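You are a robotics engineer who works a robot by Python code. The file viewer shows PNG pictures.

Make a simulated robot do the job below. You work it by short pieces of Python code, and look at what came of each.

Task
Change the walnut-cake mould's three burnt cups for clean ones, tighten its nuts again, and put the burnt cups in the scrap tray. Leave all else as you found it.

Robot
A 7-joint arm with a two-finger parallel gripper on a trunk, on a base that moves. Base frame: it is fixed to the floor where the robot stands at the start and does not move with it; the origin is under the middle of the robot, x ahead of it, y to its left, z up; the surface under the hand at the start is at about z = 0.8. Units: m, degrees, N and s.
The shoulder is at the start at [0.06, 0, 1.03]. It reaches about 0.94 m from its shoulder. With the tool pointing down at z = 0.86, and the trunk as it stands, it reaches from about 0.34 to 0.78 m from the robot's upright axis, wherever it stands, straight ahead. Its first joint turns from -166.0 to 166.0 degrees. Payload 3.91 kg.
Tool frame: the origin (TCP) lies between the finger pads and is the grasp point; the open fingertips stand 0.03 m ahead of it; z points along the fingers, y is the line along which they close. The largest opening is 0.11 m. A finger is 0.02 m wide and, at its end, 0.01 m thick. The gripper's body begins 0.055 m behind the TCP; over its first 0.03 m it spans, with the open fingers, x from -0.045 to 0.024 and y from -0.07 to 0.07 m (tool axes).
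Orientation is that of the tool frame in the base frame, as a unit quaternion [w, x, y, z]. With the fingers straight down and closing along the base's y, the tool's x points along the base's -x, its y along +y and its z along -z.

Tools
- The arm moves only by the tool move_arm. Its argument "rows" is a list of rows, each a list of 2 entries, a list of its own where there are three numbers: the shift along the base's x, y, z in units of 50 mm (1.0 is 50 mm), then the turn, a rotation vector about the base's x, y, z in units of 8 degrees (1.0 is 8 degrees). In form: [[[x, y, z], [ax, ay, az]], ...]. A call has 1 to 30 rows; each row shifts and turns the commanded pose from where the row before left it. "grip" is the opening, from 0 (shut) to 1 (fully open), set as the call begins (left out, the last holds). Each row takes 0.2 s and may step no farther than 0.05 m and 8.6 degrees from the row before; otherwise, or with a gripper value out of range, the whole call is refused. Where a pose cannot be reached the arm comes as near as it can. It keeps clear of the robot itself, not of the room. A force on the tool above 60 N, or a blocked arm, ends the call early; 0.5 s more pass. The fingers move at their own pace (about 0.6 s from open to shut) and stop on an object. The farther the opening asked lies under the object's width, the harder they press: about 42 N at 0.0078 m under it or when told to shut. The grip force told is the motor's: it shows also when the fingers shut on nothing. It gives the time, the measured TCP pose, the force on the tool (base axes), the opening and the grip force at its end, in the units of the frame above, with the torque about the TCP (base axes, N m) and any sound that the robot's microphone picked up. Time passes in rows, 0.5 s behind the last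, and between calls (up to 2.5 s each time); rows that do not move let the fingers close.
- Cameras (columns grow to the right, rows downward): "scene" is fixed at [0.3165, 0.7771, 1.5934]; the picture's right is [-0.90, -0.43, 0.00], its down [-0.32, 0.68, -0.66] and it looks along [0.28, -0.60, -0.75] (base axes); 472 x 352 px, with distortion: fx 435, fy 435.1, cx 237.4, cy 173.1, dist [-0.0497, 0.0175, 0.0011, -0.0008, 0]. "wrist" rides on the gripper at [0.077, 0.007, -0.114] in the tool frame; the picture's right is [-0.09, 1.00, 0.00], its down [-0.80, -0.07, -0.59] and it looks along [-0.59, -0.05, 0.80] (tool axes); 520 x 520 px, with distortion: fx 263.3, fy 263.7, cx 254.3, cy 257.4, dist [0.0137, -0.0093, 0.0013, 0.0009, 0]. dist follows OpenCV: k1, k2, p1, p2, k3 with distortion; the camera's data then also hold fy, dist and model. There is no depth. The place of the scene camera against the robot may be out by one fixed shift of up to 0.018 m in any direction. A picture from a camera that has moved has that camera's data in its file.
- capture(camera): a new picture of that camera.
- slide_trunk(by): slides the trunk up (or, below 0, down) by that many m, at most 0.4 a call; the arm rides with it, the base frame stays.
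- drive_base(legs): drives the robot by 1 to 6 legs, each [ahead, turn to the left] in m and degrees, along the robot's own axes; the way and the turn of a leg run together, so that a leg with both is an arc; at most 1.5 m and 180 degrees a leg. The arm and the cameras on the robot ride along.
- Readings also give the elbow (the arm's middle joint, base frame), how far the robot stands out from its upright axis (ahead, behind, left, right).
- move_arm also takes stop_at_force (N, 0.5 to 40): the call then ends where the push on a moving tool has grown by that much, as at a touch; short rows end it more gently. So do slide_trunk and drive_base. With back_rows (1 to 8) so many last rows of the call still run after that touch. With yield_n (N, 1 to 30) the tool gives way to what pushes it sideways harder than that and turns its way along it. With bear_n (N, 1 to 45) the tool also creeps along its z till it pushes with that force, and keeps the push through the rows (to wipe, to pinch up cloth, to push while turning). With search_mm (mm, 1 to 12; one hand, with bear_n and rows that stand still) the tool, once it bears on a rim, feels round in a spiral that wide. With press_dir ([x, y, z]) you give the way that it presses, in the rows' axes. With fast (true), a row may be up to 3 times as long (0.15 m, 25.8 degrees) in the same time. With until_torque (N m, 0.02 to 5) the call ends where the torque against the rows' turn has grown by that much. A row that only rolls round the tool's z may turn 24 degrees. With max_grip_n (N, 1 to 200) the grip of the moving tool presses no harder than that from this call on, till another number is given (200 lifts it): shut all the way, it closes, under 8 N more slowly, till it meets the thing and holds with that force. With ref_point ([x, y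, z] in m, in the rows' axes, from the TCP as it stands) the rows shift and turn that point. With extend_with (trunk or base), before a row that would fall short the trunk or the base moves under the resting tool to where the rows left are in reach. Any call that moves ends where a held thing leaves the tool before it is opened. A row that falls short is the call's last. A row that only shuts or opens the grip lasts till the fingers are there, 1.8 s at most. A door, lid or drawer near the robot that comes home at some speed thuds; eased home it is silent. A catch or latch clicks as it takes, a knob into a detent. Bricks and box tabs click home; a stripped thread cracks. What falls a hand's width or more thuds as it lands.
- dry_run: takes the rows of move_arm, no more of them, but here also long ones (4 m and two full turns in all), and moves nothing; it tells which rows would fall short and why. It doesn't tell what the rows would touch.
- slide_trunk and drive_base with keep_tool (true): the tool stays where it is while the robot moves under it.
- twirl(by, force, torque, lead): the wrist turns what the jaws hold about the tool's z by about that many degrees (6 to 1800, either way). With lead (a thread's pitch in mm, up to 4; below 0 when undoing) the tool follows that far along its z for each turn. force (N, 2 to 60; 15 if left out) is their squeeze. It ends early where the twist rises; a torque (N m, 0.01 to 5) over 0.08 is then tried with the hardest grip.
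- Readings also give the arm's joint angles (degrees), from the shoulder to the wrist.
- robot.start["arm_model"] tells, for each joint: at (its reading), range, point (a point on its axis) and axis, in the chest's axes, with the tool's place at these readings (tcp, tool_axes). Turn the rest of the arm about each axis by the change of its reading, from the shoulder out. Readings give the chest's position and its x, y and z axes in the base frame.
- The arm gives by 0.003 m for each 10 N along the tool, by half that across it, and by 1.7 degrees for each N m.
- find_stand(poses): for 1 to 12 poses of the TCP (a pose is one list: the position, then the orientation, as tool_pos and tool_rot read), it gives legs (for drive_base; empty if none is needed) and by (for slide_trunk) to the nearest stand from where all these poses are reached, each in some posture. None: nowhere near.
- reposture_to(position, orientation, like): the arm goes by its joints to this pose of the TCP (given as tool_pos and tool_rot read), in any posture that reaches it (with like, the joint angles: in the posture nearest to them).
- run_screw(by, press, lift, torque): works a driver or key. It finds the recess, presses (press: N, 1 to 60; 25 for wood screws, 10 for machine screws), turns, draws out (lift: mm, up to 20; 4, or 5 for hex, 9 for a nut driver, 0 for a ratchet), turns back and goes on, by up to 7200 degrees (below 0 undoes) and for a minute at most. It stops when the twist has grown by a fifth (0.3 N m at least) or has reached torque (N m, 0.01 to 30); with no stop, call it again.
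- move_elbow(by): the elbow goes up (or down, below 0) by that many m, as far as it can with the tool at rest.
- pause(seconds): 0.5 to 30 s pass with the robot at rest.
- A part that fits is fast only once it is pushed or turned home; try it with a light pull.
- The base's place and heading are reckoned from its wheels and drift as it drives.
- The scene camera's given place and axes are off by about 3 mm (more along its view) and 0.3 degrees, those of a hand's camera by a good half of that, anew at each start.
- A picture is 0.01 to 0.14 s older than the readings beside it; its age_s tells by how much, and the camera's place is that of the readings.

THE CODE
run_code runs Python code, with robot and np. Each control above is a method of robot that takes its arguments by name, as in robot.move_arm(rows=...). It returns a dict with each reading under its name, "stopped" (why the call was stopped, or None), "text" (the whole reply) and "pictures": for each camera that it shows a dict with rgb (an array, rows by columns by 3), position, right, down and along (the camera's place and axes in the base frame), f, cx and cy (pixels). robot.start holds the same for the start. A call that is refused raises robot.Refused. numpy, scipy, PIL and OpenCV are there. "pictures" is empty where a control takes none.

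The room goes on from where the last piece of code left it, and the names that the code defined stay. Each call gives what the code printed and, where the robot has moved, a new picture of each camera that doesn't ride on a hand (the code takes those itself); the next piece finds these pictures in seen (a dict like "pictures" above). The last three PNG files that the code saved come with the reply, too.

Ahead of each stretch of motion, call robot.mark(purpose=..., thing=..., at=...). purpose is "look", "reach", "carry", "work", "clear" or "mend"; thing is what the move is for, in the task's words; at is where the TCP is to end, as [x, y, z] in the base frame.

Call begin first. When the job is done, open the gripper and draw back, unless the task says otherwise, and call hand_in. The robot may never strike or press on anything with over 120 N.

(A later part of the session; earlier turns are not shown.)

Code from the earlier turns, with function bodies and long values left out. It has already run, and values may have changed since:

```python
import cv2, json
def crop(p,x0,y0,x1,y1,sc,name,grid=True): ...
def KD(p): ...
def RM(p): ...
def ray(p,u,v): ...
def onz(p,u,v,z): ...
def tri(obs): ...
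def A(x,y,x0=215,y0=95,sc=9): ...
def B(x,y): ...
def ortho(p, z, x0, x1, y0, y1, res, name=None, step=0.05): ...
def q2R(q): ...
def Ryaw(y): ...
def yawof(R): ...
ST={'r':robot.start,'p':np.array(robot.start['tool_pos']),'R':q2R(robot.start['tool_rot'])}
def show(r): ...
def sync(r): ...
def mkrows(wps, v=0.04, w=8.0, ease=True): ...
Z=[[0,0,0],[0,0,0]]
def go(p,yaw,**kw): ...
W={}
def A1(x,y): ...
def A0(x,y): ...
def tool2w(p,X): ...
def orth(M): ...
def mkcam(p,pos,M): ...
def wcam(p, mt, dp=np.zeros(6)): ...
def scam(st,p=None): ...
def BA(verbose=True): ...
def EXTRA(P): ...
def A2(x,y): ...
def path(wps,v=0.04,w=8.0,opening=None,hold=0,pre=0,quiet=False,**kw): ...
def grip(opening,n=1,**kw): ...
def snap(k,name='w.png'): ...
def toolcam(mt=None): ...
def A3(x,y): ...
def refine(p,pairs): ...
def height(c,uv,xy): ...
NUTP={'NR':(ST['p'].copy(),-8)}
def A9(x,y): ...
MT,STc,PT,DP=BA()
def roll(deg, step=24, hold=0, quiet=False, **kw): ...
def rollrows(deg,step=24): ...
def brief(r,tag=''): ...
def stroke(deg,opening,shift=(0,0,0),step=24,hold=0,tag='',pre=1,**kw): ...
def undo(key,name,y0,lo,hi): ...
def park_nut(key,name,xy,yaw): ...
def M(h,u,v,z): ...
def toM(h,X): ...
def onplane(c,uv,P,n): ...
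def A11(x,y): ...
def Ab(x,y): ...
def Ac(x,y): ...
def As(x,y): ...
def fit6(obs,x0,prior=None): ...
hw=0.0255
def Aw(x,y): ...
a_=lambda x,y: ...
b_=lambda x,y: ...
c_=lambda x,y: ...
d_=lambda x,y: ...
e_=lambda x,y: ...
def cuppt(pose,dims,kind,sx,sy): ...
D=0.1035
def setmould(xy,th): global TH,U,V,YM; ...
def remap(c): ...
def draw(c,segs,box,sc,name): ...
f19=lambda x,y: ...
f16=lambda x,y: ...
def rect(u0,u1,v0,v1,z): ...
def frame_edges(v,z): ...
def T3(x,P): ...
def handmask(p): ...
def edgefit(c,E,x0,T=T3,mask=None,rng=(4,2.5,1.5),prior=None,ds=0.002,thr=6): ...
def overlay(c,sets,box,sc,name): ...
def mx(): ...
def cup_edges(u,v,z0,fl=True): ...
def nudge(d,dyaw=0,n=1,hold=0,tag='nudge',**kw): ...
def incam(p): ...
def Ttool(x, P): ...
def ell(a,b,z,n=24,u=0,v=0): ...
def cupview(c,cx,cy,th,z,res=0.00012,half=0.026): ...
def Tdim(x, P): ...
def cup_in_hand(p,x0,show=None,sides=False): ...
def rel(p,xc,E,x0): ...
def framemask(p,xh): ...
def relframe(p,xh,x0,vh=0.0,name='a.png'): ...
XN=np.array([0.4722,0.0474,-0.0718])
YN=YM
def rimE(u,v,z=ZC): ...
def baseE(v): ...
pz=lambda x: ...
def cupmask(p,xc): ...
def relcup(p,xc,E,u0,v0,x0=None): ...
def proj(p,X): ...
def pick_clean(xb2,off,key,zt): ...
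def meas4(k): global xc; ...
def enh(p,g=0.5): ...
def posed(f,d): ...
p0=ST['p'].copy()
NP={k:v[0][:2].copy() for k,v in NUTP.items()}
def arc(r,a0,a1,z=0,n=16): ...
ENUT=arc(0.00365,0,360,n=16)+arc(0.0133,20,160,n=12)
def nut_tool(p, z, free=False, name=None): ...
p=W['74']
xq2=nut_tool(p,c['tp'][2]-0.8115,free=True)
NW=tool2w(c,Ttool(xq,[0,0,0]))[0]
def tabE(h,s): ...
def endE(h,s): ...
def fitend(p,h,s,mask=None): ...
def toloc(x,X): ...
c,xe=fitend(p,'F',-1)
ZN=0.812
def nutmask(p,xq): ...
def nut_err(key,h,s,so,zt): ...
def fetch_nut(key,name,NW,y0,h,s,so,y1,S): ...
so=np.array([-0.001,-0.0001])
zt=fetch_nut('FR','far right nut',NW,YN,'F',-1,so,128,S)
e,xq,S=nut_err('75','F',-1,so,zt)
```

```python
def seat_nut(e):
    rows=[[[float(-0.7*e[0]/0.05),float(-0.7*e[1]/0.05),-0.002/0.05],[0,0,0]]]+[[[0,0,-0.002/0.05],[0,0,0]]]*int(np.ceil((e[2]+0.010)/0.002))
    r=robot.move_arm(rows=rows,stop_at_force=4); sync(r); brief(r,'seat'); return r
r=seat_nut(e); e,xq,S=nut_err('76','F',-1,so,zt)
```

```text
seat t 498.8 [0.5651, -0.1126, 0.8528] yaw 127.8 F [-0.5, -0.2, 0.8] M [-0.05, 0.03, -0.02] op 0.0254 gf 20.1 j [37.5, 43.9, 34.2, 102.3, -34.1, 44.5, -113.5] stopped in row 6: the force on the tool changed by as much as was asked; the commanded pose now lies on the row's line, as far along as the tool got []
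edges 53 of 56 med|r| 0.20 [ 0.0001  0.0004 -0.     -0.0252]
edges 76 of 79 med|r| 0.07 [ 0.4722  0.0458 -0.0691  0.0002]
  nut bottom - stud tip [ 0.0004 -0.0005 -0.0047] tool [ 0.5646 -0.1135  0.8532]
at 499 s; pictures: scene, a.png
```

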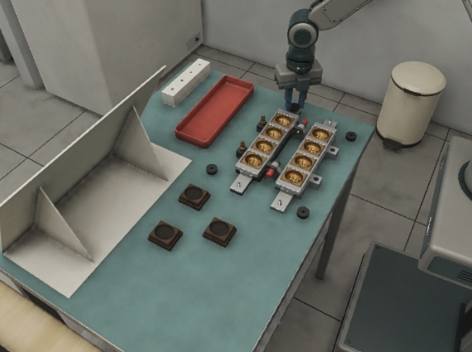

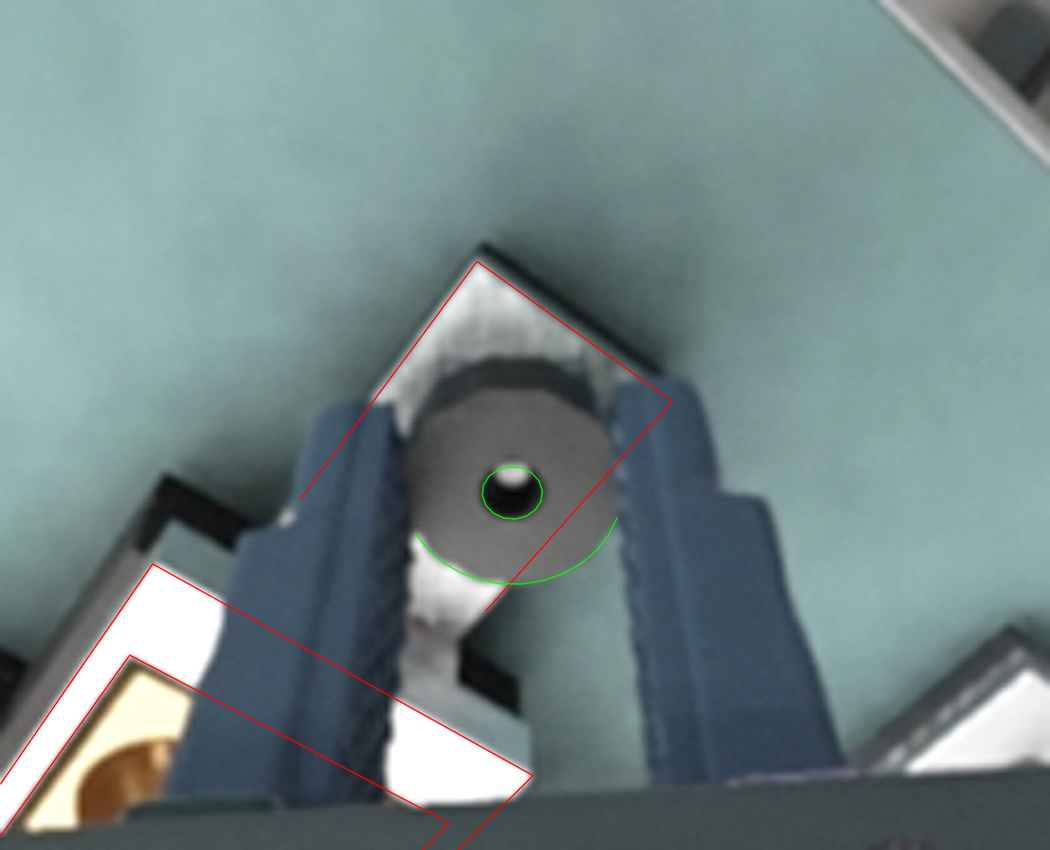

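```python
robot.mark(purpose='work',thing='far right nut',at=[S[0],S[1],0.8475])
ST['R']=Ryaw(128) if (ST['R']*Ryaw(128).inv()).magnitude()<0.015 else ST['R']
r=stroke(-278,0.0215,shift=(0,0,-0.0012),pre=0,tag='turn',until_torque=0.15); tot=278
p=snap('77',None); crop(enh(p,0.7),200,180,310,270,8,'a.png')
for i in range(3):
    if r['stopped']: break
    r=stroke(278,0.034,shift=(0,0,-0.0005 if i==0 else -0.0008),tag='back')
    r=stroke(-278,0.0225,pre=2,tag='turn',until_torque=0.15); tot+=278
p=snap('78',None); crop(enh(p,0.7),200,180,310,270,8,'b.png'); print(tot)
```

```text
turn t 501.8 [0.5646, -0.112, 0.8528] yaw -150.1 F [4.6, -1.3, -1.1] M [-0.02, 0.0, 0.0] op 0.0254 gf 20.5 j [-12.5, 43.8, -34.2, 102.6, 34.1, 44.0, 110.6]  []
back t 505.7 [0.5641, -0.1122, 0.8523] yaw 128.4 F [0.2, -0.2, 0.6] M [0.01, 0.0, -0.02] op 0.0345 gf 0.0 j [37.1, 43.7, 33.7, 102.3, -33.2, 44.4, -114.7]  []
turn t 509.2 [0.5648, -0.1129, 0.8517] yaw -150.3 F [-0.1, -2.9, -0.4] M [-0.02, 0.07, 0.05] op 0.0252 gf 16.6 j [-13.1, 44.2, -35.1, 102.6, 34.8, 44.4, 110.4]  []
back t 512.5 [0.5626, -0.1117, 0.8513] yaw 128.5 F [0.6, 0.3, 0.1] M [-0.01, 0.02, -0.04] op 0.0344 gf 0.0 j [36.6, 43.4, 32.9, 102.8, -33.0, 43.6, -114.6]  []
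turn t 516.0 [0.564, -0.1121, 0.851] yaw -150.2 F [-0.6, -4.8, -0.2] M [-0.01, 0.03, 0.02] op 0.0255 gf 17.1 j [-12.6, 44.1, -34.3, 102.5, 33.9, 44.1, 111.0]  []
back t 519.7 [0.5644, -0.1114, 0.8507] yaw 128.4 F [0.4, -0.8, -0.2] M [0.03, 0.0, 0.03] op 0.0344 gf 0.0 j [36.9, 43.9, 33.6, 102.5, -33.9, 43.9, -114.0]  []
turn t 523.2 [0.5637, -0.1126, 0.849] yaw -150.5 F [-2.9, -3.1, 0.5] M [-0.01, 0.04, 0.01] op 0.0255 gf 16.7 j [-13.0, 44.6, -35.0, 102.3, 34.9, 44.7, 110.3]  []
1112
at 523 s; pictures: scene, a.png, b.png
```

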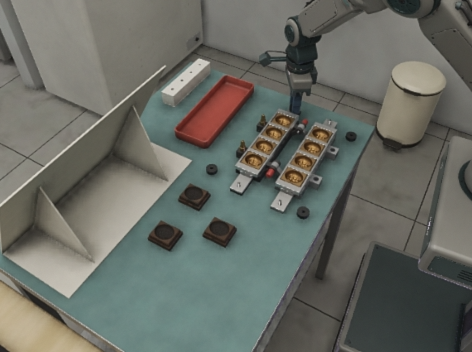

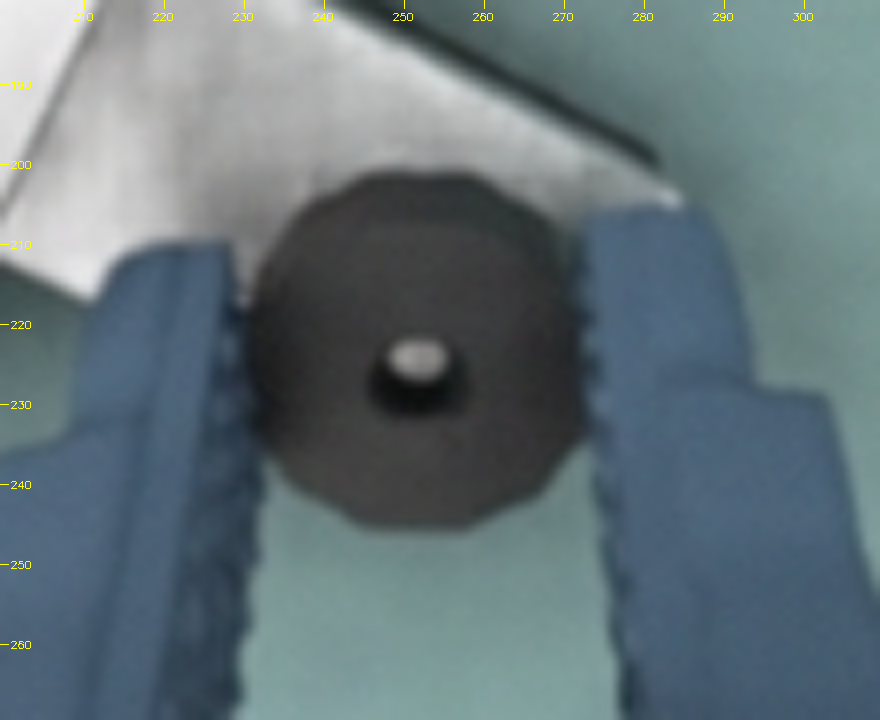

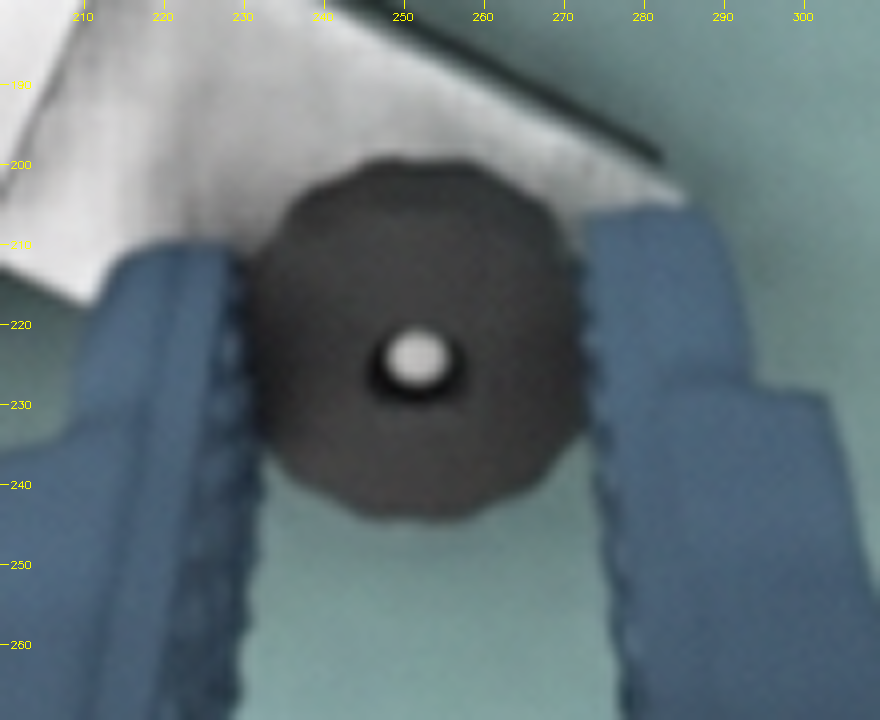

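```python
for i in range(3):
    r=stroke(278,0.034,shift=(0,0,-0.0008 if i<2 else 0),tag='back')
    r=stroke(-278,0.0215,pre=2,step=16,tag='turn',until_torque=0.15,hold=2); tot+=278
    if r['stopped']: break
print(r['text']); p=snap('79',None); crop(enh(p,0.7),200,180,310,270,8,'b.png'); print(tot)
```

```text
back t 527.6 [0.5638, -0.111, 0.8501] yaw 128.3 F [-0.5, 0.7, 0.0] M [-0.03, 0.0, -0.03] op 0.0345 gf 0.0 j [36.4, 43.7, 32.9, 102.6, -33.2, 43.6, -114.3]  []
turn t 532.3 [0.5628, -0.1129, 0.8491] yaw -150.1 F [0.34, -2.94, -0.35] M [0.05, 0.02, 0.07] op 0.0253 gf 21.0 j [-13.2, 44.5, -35.2, 102.8, 35.5, 44.1, 109.4]  []
back t 535.9 [0.565, -0.1115, 0.8487] yaw 128.2 F [-0.2, -0.8, 0.6] M [-0.03, -0.01, 0.02] op 0.0342 gf 0.0 j [36.3, 43.9, 32.5, 102.4, -33.0, 43.5, -114.6]  []
turn t 539.0 [0.565, -0.112, 0.8482] yaw 22.4 F [-0.9, -1.6, -0.1] M [0.01, -0.01, -0.12] op 0.0252 gf 21.4 j [17.6, 39.5, 6.8, 102.4, -6.8, 38.6, -29.4] stopped in row 10: the torque grew by the amount asked; the commanded pose is now the measured one []
clock: 539.0
tool_pos: [0.565, -0.112, 0.8482]
tool_rot: [0.0, -0.194, 0.981, 0.001]
contact_force: [-0.9, -1.6, -0.1]
moment: [0.01, -0.01, -0.12]
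opening: 0.0252
gripper_force: 21.4
joint angles: [17.6, 39.5, 6.8, 102.4, -6.8, 38.6, -29.4]
elbow: [0.3196, -0.0769, 1.3045]
joints allow a turn about the tool's z of: [250.0, -180.0]
trunk travel left (down, up): [-0.479, 0.131]
robot x, y, heading: [0.0004, -0.0015, 0.1]
stands out: [0.616, 0.25, 0.258, 0.258]
chest position: [-0.0, 0.0004, 1.034]
chest axes: [[1.0, 0.0, -0.0001], [0.0, 1.0, 0.0], [0.0001, 0.0, 1.0]]
stopped in row 10: the torque grew by the amount asked; the commanded pose is now the measured one
1668
at 539 s; pictures: scene, b.png
```

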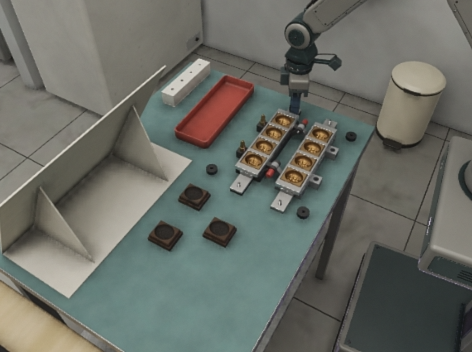

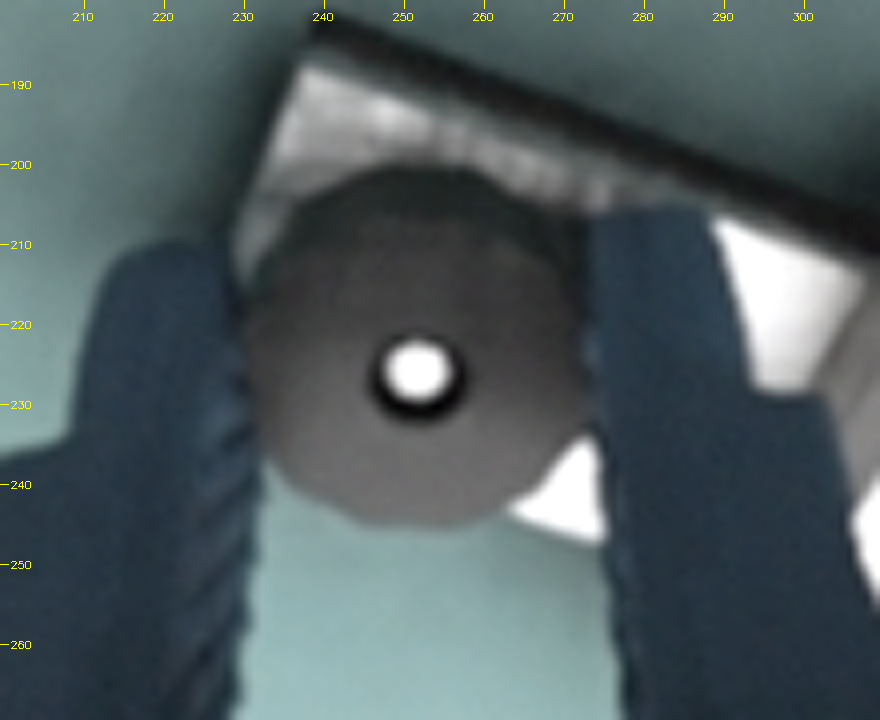

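```python
r=stroke(-4,0.0,pre=1,step=2,hold=2,tag='snug',until_torque=0.45)
for i in range(6):
    if r['stopped'] or r['moment'][2]>0.27: break
    r=stroke(-4,0.0,pre=0,step=2,hold=2,tag='snug',until_torque=0.3)
```

```text
snug t 540.3 [0.565, -0.112, 0.8482] yaw 18.8 F [1.29, -2.19, 0.34] M [0.0, -0.03, 0.07] op 0.0251 gf 40.8 j [17.0, 39.4, 5.9, 102.4, -5.9, 38.5, -26.5]  []
snug t 541.8 [0.565, -0.112, 0.8482] yaw 14.6 F [-0.23, -0.99, 0.05] M [0.0, -0.06, 0.01] op 0.0251 gf 40.6 j [16.2, 39.3, 4.8, 102.4, -4.8, 38.4, -23.3]  []
snug t 542.7 [0.565, -0.112, 0.8482] yaw 10.7 F [-0.88, -0.83, -0.14] M [-0.01, -0.04, 0.1] op 0.0251 gf 41.2 j [15.4, 39.3, 3.8, 102.4, -3.9, 38.4, -20.2]  []
snug t 543.6 [0.565, -0.112, 0.8482] yaw 6.7 F [0.12, -1.76, -2.87] M [-0.03, -0.02, 0.05] op 0.0251 gf 40.7 j [14.6, 39.2, 2.8, 102.5, -2.9, 38.4, -16.9]  []
snug t 544.5 [0.5651, -0.1119, 0.8482] yaw 3.0 F [-1.53, -3.32, -2.67] M [-0.01, 0.01, 0.1] op 0.0251 gf 40.4 j [13.8, 39.3, 1.8, 102.4, -2.0, 38.5, -13.8]  []
snug t 545.4 [0.5651, -0.1119, 0.8482] yaw -0.9 F [-0.89, -1.39, 0.16] M [-0.01, 0.04, 0.08] op 0.0251 gf 41.0 j [13.1, 39.3, 0.8, 102.3, -1.0, 38.5, -10.7]  []
snug t 546.3 [0.5651, -0.1119, 0.8482] yaw -4.9 F [-1.24, -0.72, -0.32] M [-0.03, -0.01, 0.16] op 0.0251 gf 40.9 j [12.3, 39.3, -0.2, 102.3, 0.0, 38.6, -7.5]  []
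at 546 s; pictures: scene
```

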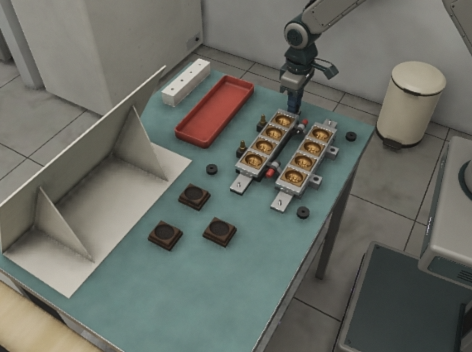

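```python
r=stroke(-120,0.0,pre=0,step=5,hold=0,tag='snug',until_torque=0.2)
p=snap('80',None); crop(enh(p,0.7),200,180,310,270,8,'b.png')
```

```text
snug t 550.2 [0.5641, -0.1126, 0.8477] yaw -54.9 F [-1.6, 0.1, -0.4] M [0.03, -0.03, -0.17] op 0.0251 gf 40.8 j [3.2, 40.0, -12.5, 102.2, 12.9, 39.4, 31.8] stopped in row 11: the torque grew by the amount asked; the commanded pose is now the measured one []
at 550 s; pictures: scene, b.png
```

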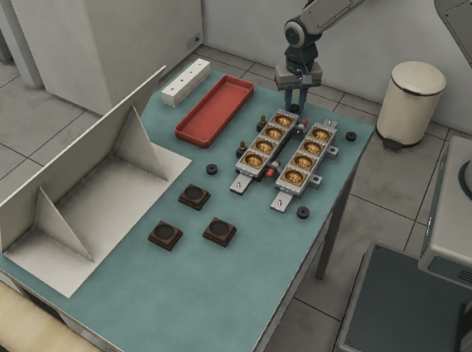

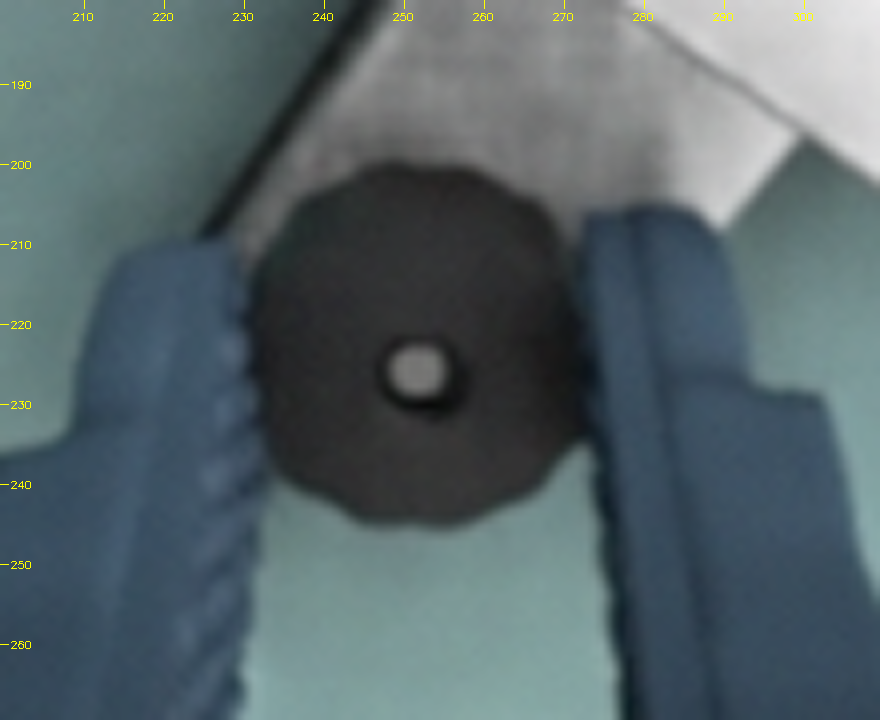

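```python
r=stroke(-12,0.0,pre=0,step=3,hold=2,tag='snug',until_torque=0.75)
if not r['stopped'] and r['moment'][2]<0.4:
    r=stroke(-18,0.0,pre=0,step=3,hold=2,tag='snug',until_torque=0.3)
print(r['text'])
```

```text
snug t 551.9 [0.564, -0.1125, 0.8477] yaw -65.6 F [2.98, -1.38, 1.75] M [0.0, 0.07, 0.2] op 0.0251 gf 40.6 j [1.2, 40.2, -15.2, 102.5, 15.6, 39.3, 40.5]  []
snug t 555.2 [0.564, -0.1126, 0.8477] yaw -84.0 F [-0.3, -0.51, 1.09] M [-0.08, -0.14, 0.19] op 0.0251 gf 41.3 j [-2.0, 41.0, -19.7, 102.3, 20.2, 40.4, 55.2]  []
clock: 555.2
tool_pos: [0.564, -0.1126, 0.8477]
tool_rot: [-0.002, 0.669, 0.743, 0.0]
contact_force: [-1.4, -0.1, 0.7]
mean force: [-0.3, -0.51, 1.09]
moment: [-0.08, -0.14, 0.19]
opening: 0.0251
gripper_force: 41.3
joint angles: [-2.0, 41.0, -19.7, 102.3, 20.2, 40.4, 55.2]
elbow: [0.3387, -0.0041, 1.2965]
joints allow a turn about the tool's z of: [150.0, -290.0]
trunk travel left (down, up): [-0.479, 0.131]
robot x, y, heading: [0.0004, -0.0015, 0.1]
stands out: [0.624, 0.25, 0.258, 0.258]
chest position: [-0.001, -0.0005, 1.0332]
chest axes: [[1.0, 0.0, -0.0001], [0.0, 1.0, 0.0], [0.0001, 0.0, 1.0]]
at 555 s; pictures: scene
```

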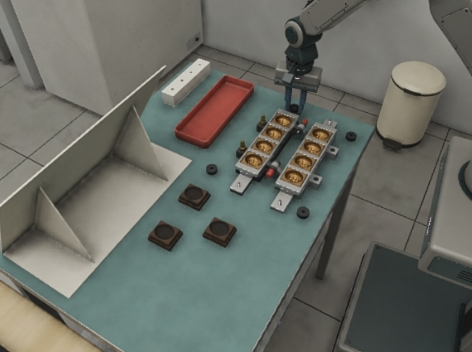

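```python
def brief(r,tag=''):
    known=('clock','tool_pos','tool_rot','contact_force','moment','opening','gripper_force','elbow','trunk travel','robot x','stands out','chest','joint','mean force','stopped')
    print(tag,'t',r['clock'],r['tool_pos'],'yaw %.1f'%yawof(q2R(r['tool_rot'])),'F',r.get('mean force',r['contact_force']),'M',r['moment'],'op',r['opening'],'gf',r['gripper_force'],(r['stopped'] or '')[:60],[l for l in r['text'].split('\n') if not l.startswith(known)] or '')
p=snap('81'); c=wcam(p,MT)
xq=nut_tool(p,0.025); c,xe=fitend(p,'F',-1,mask=nutmask(p,xq)); c,xe=fitend(p,'N',-1,mask=nutmask(p,xq)); print(XN)
```

```text
edges 40 of 56 med|r| 0.29 [-0.      0.0001 -0.     -0.025 ]
edges 196 of 196 med|r| 0.32 [ 0.473   0.0457 -0.0738 -0.0002]
edges 153 of 153 med|r| 0.29 [ 0.4697  0.0462 -0.0681 -0.0021]
[ 0.4722  0.0474 -0.0718]
at 555 s; pictures: w.png
```

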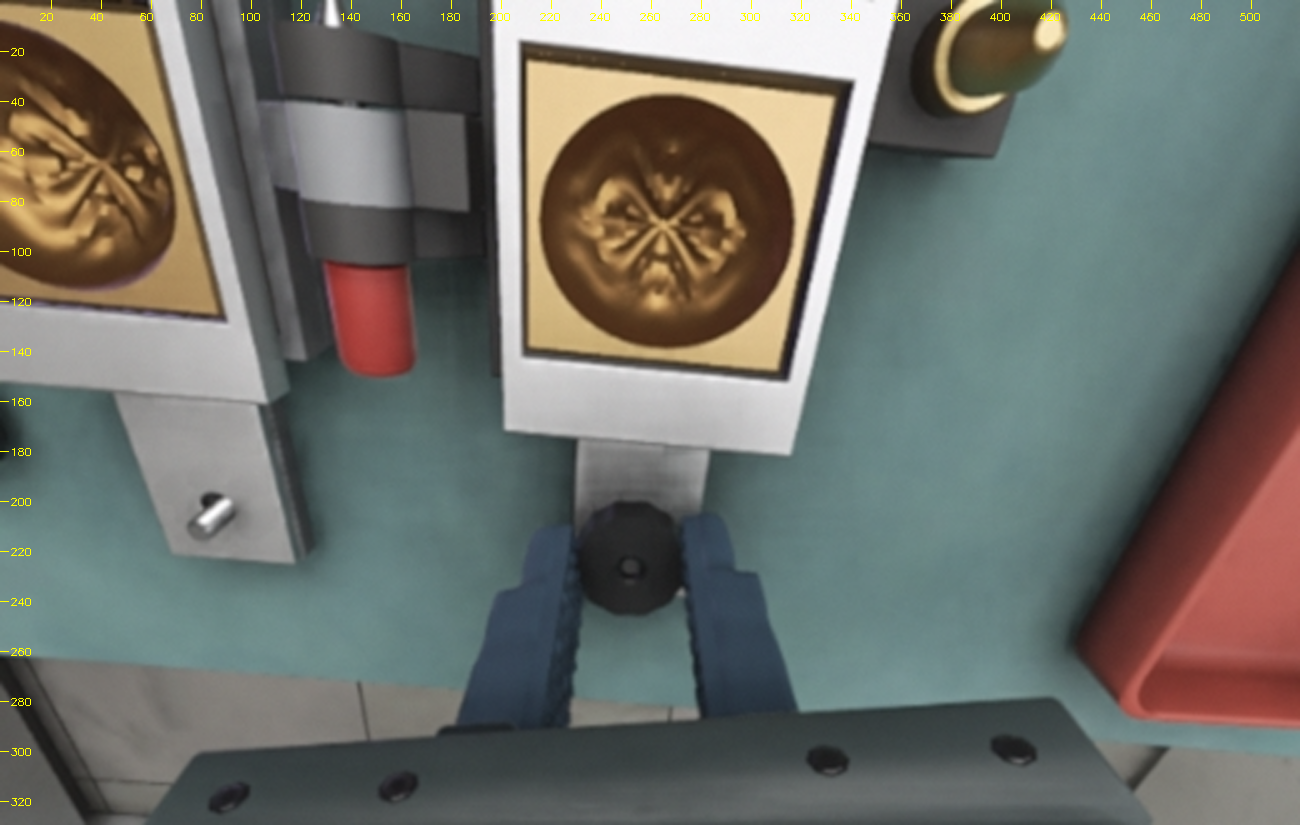

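```python
r=stroke(-45,0.0,pre=0,step=5,hold=0,tag='snug',until_torque=0.28)
```

```text
snug t 556.2 [0.564, -0.1126, 0.8477] yaw -89.7 F [0.0, 0.1, 0.1] M [0.02, 0.03, -0.09] op 0.0251 gf 41.0 stopped in row 3: the torque grew by the amount asked; the c
at 556 s; pictures: scene
```

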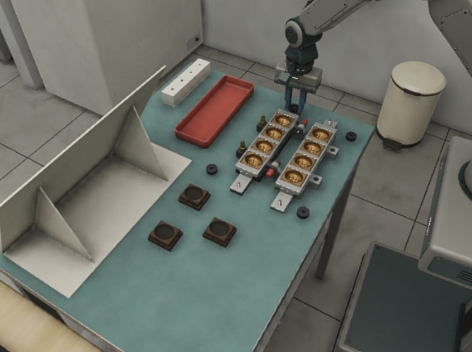

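```python
robot.mark(purpose='clear',thing='far right nut',at=[0.564,-0.1126,0.88])
r=robot.move_arm(rows=[Z],grip=0.035/0.11); ST['r']=r
robot.mark(purpose='reach',thing='near right nut',at=[*NP['NR'],0.8365])
p0=ST['p'].copy()
path([(p0+[0,0,0.026],-89.7),(p0+[-0.025,0.002,0.04],-72),([0.41,-0.087,0.886],2),([*NP['NR'],0.874],10),([*NP['NR'],0.86],10)],v=0.03,w=8.3)
p=snap('82'); c=wcam(p,MT)
xq=nut_tool(p,c['tp'][2]-ZN,name='a.png'); NW=tool2w(c,Ttool(xq,[0,0,0]))[0]; print(NW,c['tp'],ST['p'])
# stud against the near frame, from the last picture at the far nut
c81,xe=fitend(W['81'],'N',-1); print(toloc(xe,onz(c81,*Aw(199,531),0.8205+xe[3]))-[0,-0.1518])
c53,xe53=fitend(W['74'],'N',-1); print(toloc(xe53,onz(c53,*Aw(1296,486),0.8205+xe53[3]))-[0,-0.1518])
c,xe=fitend(p,'N',-1)
overlay(c,[(tabE('N',-1)+endE('N',-1)+[(np.array([0,-0.1518,0.8085]),np.array([0,-0.1518,0.8205]))],xe,T3,(255,0,0))],(150,190,370,300),6,'b.png')
```

```text
t 560.9 pos [0.3965, -0.0839, 0.8591] yaw 10.4 z-axis [ 0.0038  0.0024 -1.    ] F [-1.0, -0.2, 0.1] M [0.01, 0.01, -0.03] open 0.035 gf 0.1 stop None
    joint angles: [15.0, 22.0, 1.2, 135.3, -0.8, 22.6, -23.5]
    joints allow a turn about the tool's z of: [260.0, -210.0]
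edges 56 of 56 med|r| 0.30 [ 0.0013 -0.0008  0.     -0.0473]
[ 0.3967 -0.0853  0.812 ] [ 0.3971 -0.0841  0.8593] [ 0.397  -0.0848  0.8596]
edges 153 of 153 med|r| 0.29 [ 0.4697  0.0462 -0.0681 -0.0021]
[ 0.0013 -0.0008]
edges 107 of 107 med|r| 0.18 [ 0.47    0.0478 -0.0564 -0.0003]
[ 0.0014 -0.002 ]
edges 21 of 24 med|r| 0.08 [ 0.471   0.0468 -0.0718 -0.0003]
at 561 s; pictures: scene, w.png, a.png, b.png
```

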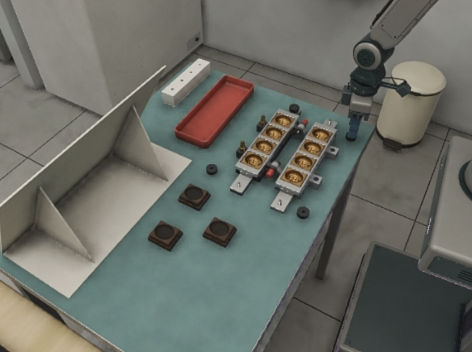

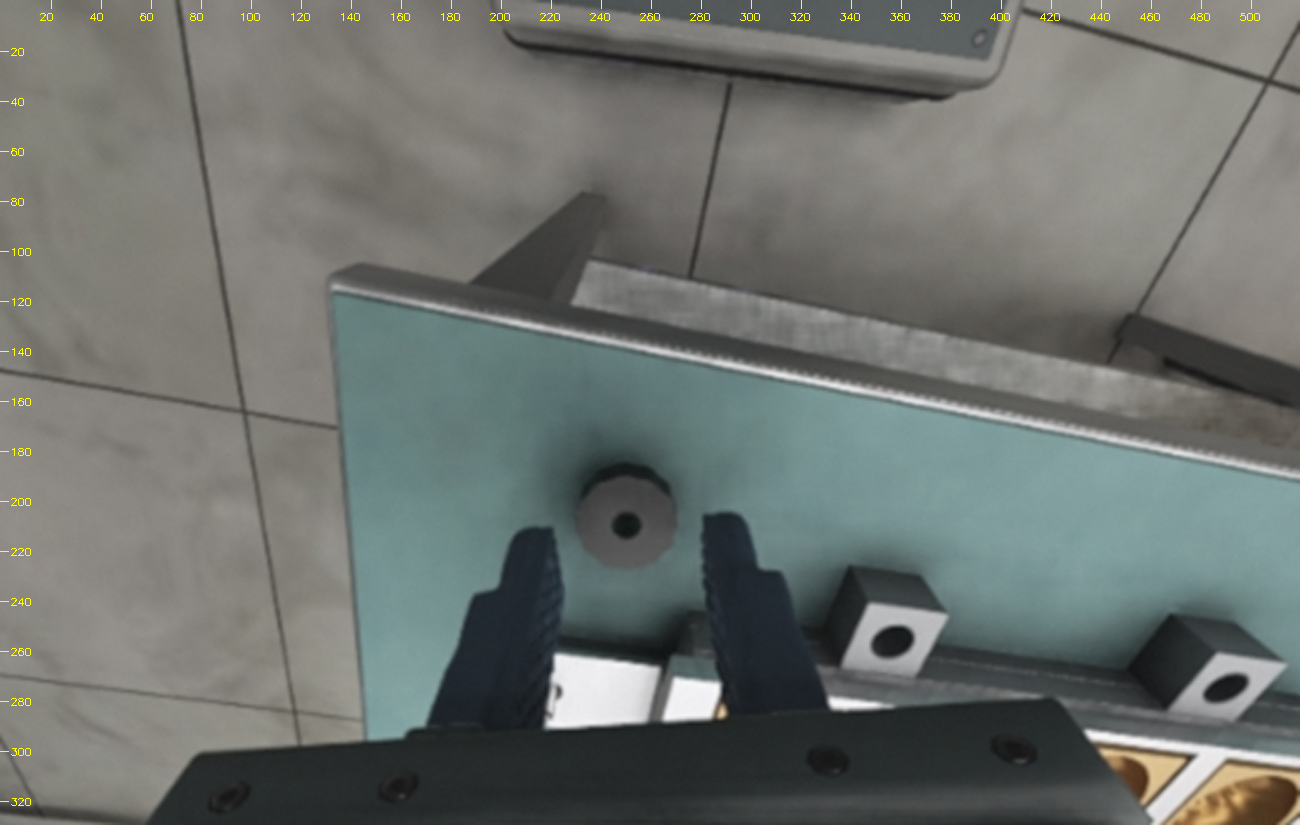

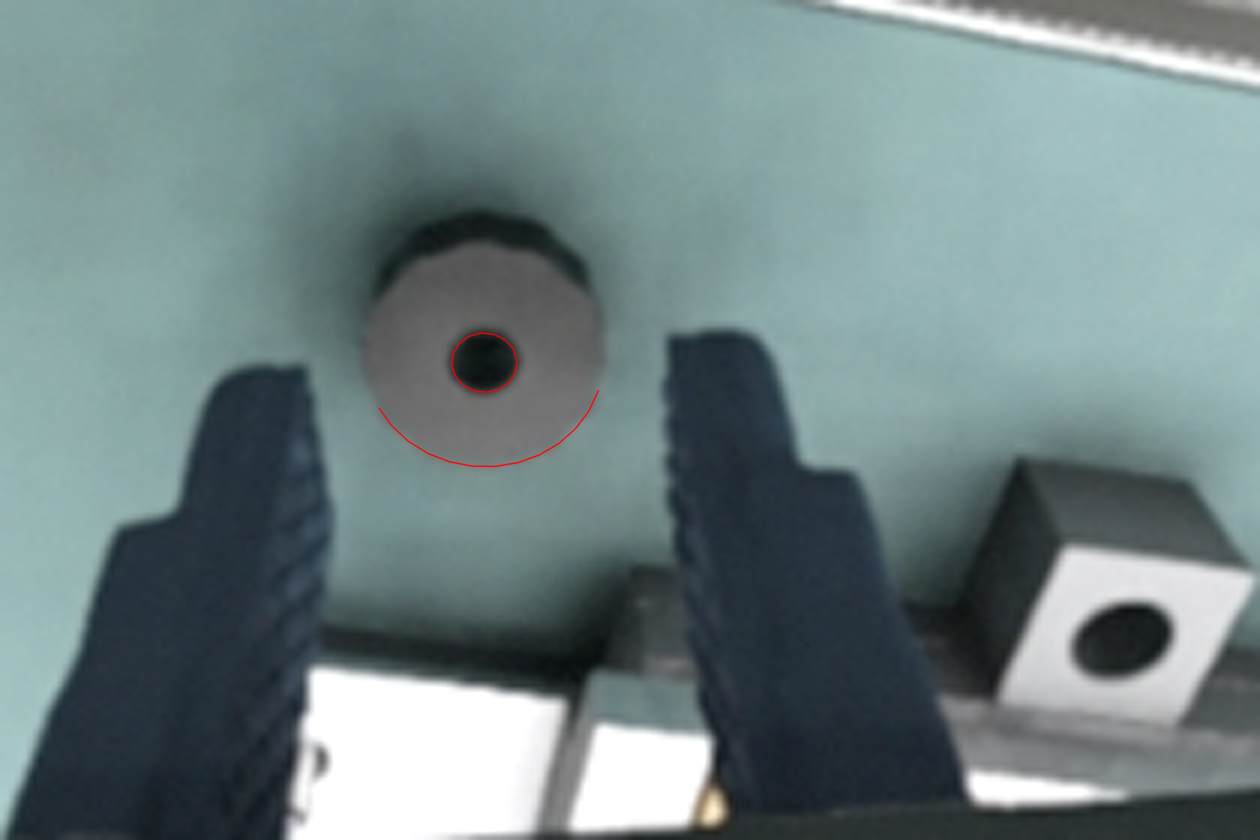

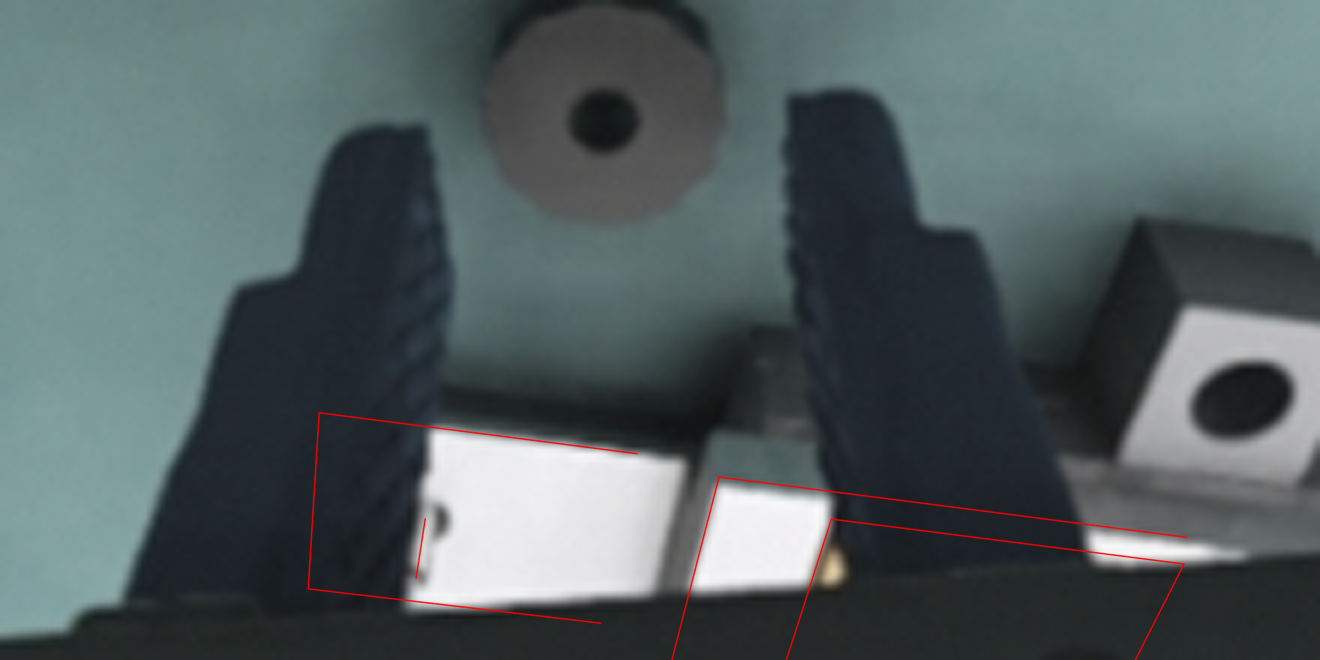

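```python
so=np.array([0.001,-0.001]); S=M('N',-0.1518,0,0.8205)+[-0.0005,-0.0003,0]
zt=fetch_nut('NR','near right nut',NW,10,'N',-1,so,128,S)
e,xq,S=nut_err('83','N',-1,so,zt)
if np.linalg.norm(e[:2])<0.003:
    r=seat_nut(e); e,xq,S=nut_err('84','N',-1,so,zt)
```

```text
down t 562.2 [0.3984, -0.0854, 0.8349] yaw 10.2 F [-0.6, -0.4, -0.1] M [-0.02, 0.03, 0.0] op 0.035 gf 0.0  
t 563.0 pos [0.398, -0.0852, 0.8347] yaw 10.2 z-axis [ 0.  0. -1.] F [0.6, -0.1, 0.7] M [0.0, 0.04, 0.0] open 0.0254 gf 19.0 stop None
    mean force: [0.06, 0.17, 0.08]
    joint angles: [15.1, 25.8, 0.9, 135.5, -1.1, 18.7, -23.5]
    joints allow a turn about the tool's z of: [260.0, -210.0]
edges 55 of 56 med|r| 0.29 [ 0.      0.      0.     -0.0233]
zt 0.023278261910722797
hover t 567.1 [0.4605, -0.1051, 0.8601] yaw 128.2 F [1.1, 0.2, -0.4] M [-0.02, 0.02, -0.04] op 0.0254 gf 18.5  
edges 55 of 56 med|r| 0.23 [ 0.0001 -0.      0.     -0.0233]
edges 90 of 90 med|r| 0.21 [ 0.4709  0.0476 -0.0721 -0.0001]
  nut bottom - stud tip [-0.0004 -0.0007  0.0049] tool [ 0.4604 -0.1055  0.8606]
seat t 568.9 [0.4603, -0.1049, 0.8509] yaw 128.0 F [0.1, -0.7, -2.4] M [-0.04, 0.0, -0.01] op 0.0254 gf 18.2 stopped in row 6: the force on the tool changed by as much a 
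edges 52 of 56 med|r| 0.24 [ 0.0001 -0.0001  0.     -0.0233]
edges 74 of 74 med|r| 0.20 [ 0.4698  0.048  -0.0721 -0.0001]
  nut bottom - stud tip [ 0.0003 -0.001  -0.0046] tool [ 0.4601 -0.1054  0.8511]
at 569 s; pictures: scene, a.png
```

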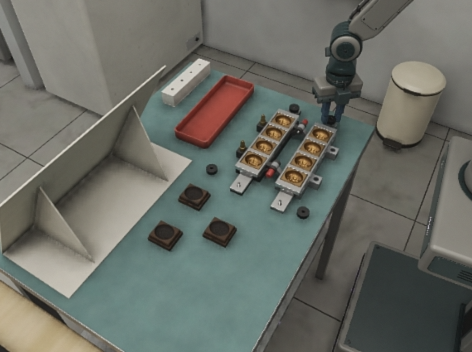

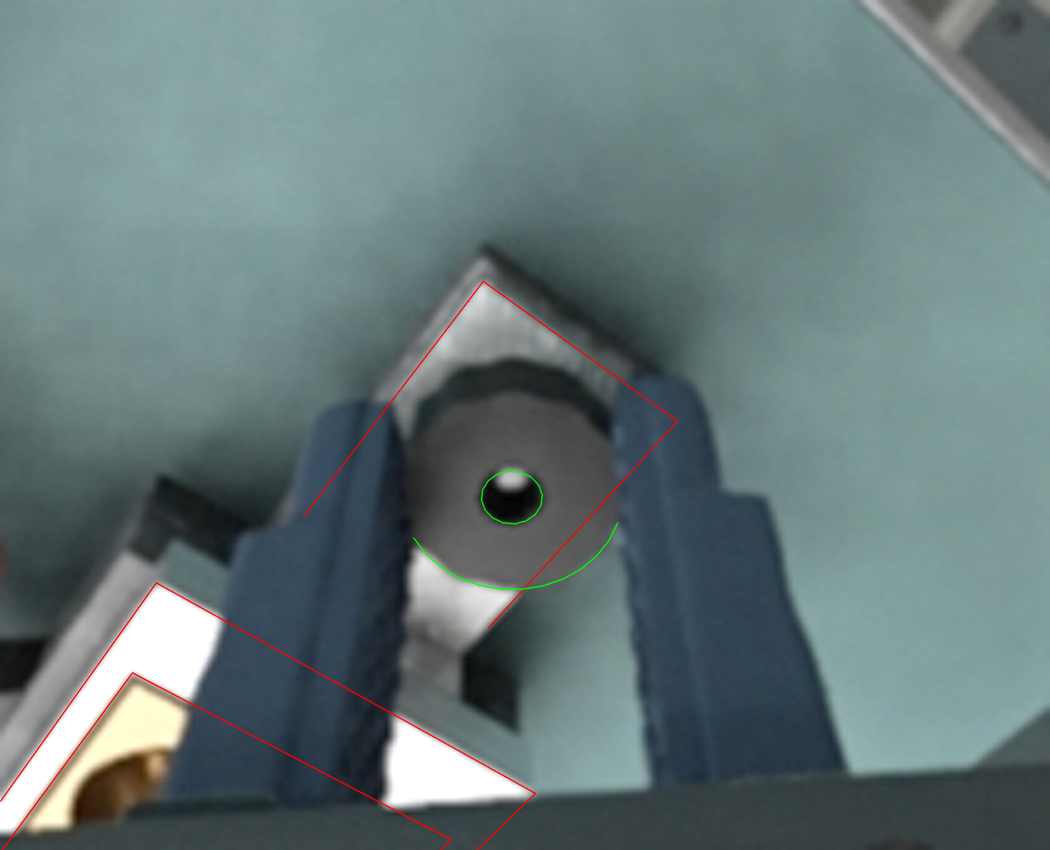

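```python
def run_down(name,S,hi,lo,key):
    robot.mark(purpose='work',thing=name,at=[S[0],S[1],0.8475])
    if (ST['R']*Ryaw(hi).inv()).magnitude()<0.015: ST['R']=Ryaw(hi)
    L=hi-lo; r=stroke(-L,0.0215,shift=(0,0,-0.0015),pre=0,tag='turn',until_torque=0.16); tot=L; net=30*round(L/30)
    assert not r['stopped']
    dz=min(0,(0.8475-r['tool_pos'][2])/4); n=0
    while not r['stopped'] and tot<2200:
        r=stroke(L,0.034,shift=(0,0,dz if n<4 else 0),tag='back'); n+=1; assert not r['stopped']
        last=tot+net>1450
        r=stroke(-L,0.0215 if last else 0.0225,pre=2,step=14 if last else 24,tag='turn',until_torque=0.16)
        tot+=net if not r['stopped'] else ((hi-yawof(ST['R']))%360-(L-net))
    print('first rise at',tot)
    if not r['stopped'] or tot<1300: return r
    left=(yawof(ST['R'])-(lo-15))%360
    if left<130:
        r=stroke(150,0.034,tag='back'); left+=150
    y0=yawof(ST['R'])
    r=stroke(-min(left,174),0.0,pre=1,step=6,tag='snug',until_torque=float(0.45-min(0,r['moment'][2])*0.7))
    print('snug turned',(y0-yawof(ST['R']))%360)
    p=snap(key,None); crop(enh(p,0.7),200,180,310,270,8,'b.png'); return r
r=run_down('near right nut',S,128,-150,'85')
```

```text
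turn t 571.8 [0.4599, -0.104, 0.851] yaw -149.8 F [-0.5, -0.9, -3.3] M [-0.01, 0.0, 0.02] op 0.0254 gf 18.4  
back t 575.3 [0.4605, -0.1036, 0.8498] yaw 128.6 F [0.8, 0.1, 0.1] M [-0.01, 0.02, 0.03] op 0.0342 gf 0.2  
turn t 579.0 [0.4617, -0.1039, 0.8489] yaw -150.6 F [-0.7, -3.6, 0.3] M [-0.06, 0.0, 0.01] op 0.0253 gf 13.7  
back t 582.6 [0.4604, -0.1045, 0.848] yaw 128.4 F [-0.6, 0.0, -0.8] M [0.0, 0.03, -0.01] op 0.0344 gf 0.1  
turn t 586.0 [0.4613, -0.1052, 0.8473] yaw -150.3 F [-0.4, -2.4, -0.9] M [-0.04, 0.06, 0.04] op 0.0252 gf 16.8  
back t 589.7 [0.462, -0.1035, 0.8495] yaw 128.3 F [-0.5, -0.2, 0.0] M [0.02, 0.05, 0.02] op 0.0344 gf 0.1  
turn t 593.1 [0.4605, -0.105, 0.8493] yaw -150.0 F [0.3, -0.2, 0.4] M [-0.06, 0.05, 0.01] op 0.0255 gf 17.2  
back t 596.7 [0.4612, -0.1042, 0.848] yaw 128.3 F [-0.2, -0.1, 0.2] M [0.01, -0.02, -0.03] op 0.0345 gf 0.1  
turn t 600.2 [0.4609, -0.1055, 0.8469] yaw -150.3 F [2.7, 0.5, -0.1] M [-0.01, 0.01, 0.02] op 0.0253 gf 17.4  
back t 603.5 [0.4613, -0.1035, 0.8468] yaw 128.2 F [-0.1, 0.9, -0.3] M [0.0, 0.02, 0.03] op 0.0343 gf 0.0  
turn t 607.5 [0.4618, -0.1037, 0.8465] yaw 12.7 F [0.0, -0.3, -0.4] M [0.07, 0.03, -0.08] op 0.0255 gf 21.2 stopped in row 11: the torque grew by the amount asked; the  
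first rise at 1465.2563046549233
snug t 614.3 [0.4602, -0.1056, 0.846] yaw -91.0 F [-0.5, 0.8, 0.3] M [0.04, -0.01, -0.21] op 0.0249 gf 41.1 stopped in row 19: the torque grew by the amount asked; the  
snug turned 103.71632848847898
at 614 s; pictures: scene, b.png
```

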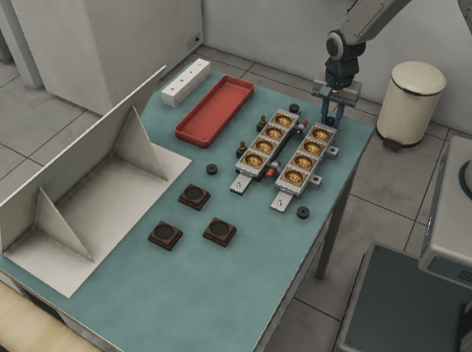

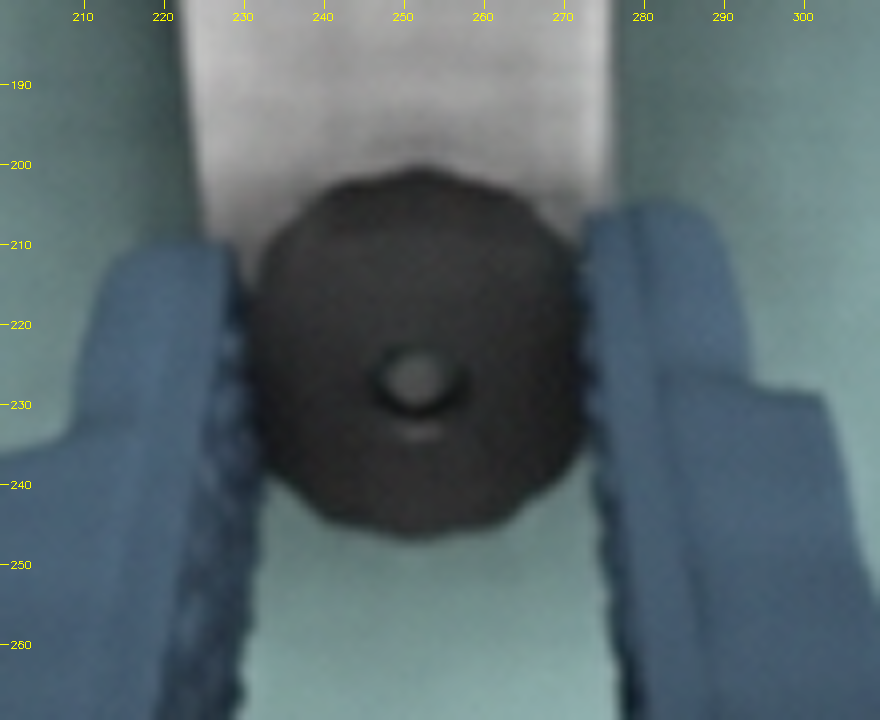

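```python
robot.mark(purpose='clear',thing='near right nut',at=[0.4602,-0.1056,0.88])
r=robot.move_arm(rows=[Z],grip=0.035/0.11); ST['r']=r
robot.mark(purpose='reach',thing='near left nut',at=[*NP['NL'],0.8365])
p0=ST['p'].copy()
path([(p0+[0,0,0.028],-91),(p0+[-0.003,0.025,0.046],-75),([0.445,0.05,0.895],0),([0.429,0.185,0.89],80),([*NP['NL'],0.875],86),([*NP['NL'],0.86],86)],v=0.03,w=8.4)
p=snap('86'); c=wcam(p,MT)
xq=nut_tool(p,c['tp'][2]-ZN); NW=tool2w(c,Ttool(xq,[0,0,0]))[0]; print(NW,c['tp'],ST['p'])
c,xe=fitend(p,'N',1)
overlay(c,[(tabE('N',1)+endE('N',1)+[(np.array([0,0.1518,0.8085]),np.array([0,0.1518,0.8205]))],xe,T3,(255,0,0))],(110,170,290,290),7,'b.png')
```

```text
t 620.1 pos [0.4303, 0.2005, 0.861] yaw 86.6 z-axis [-0.0045 -0.0098 -0.9999] F [0.4, -0.8, 0.2] M [0.0, -0.02, 0.01] open 0.0347 gf 0.0 stop None
    joint angles: [-15.5, 29.5, 15.6, 121.5, -15.4, 31.3, -44.0]
    joints allow a turn about the tool's z of: [290.0, -170.0]
edges 56 of 56 med|r| 0.30 [-0.0027 -0.002  -0.     -0.0492]
[0.4277 0.1979 0.812 ] [0.4307 0.2002 0.8612] [0.4303 0.2005 0.861 ]
edges 210 of 217 med|r| 0.30 [ 0.4713  0.0482 -0.0707  0.001 ]
at 620 s; pictures: scene, w.png, b.png
```

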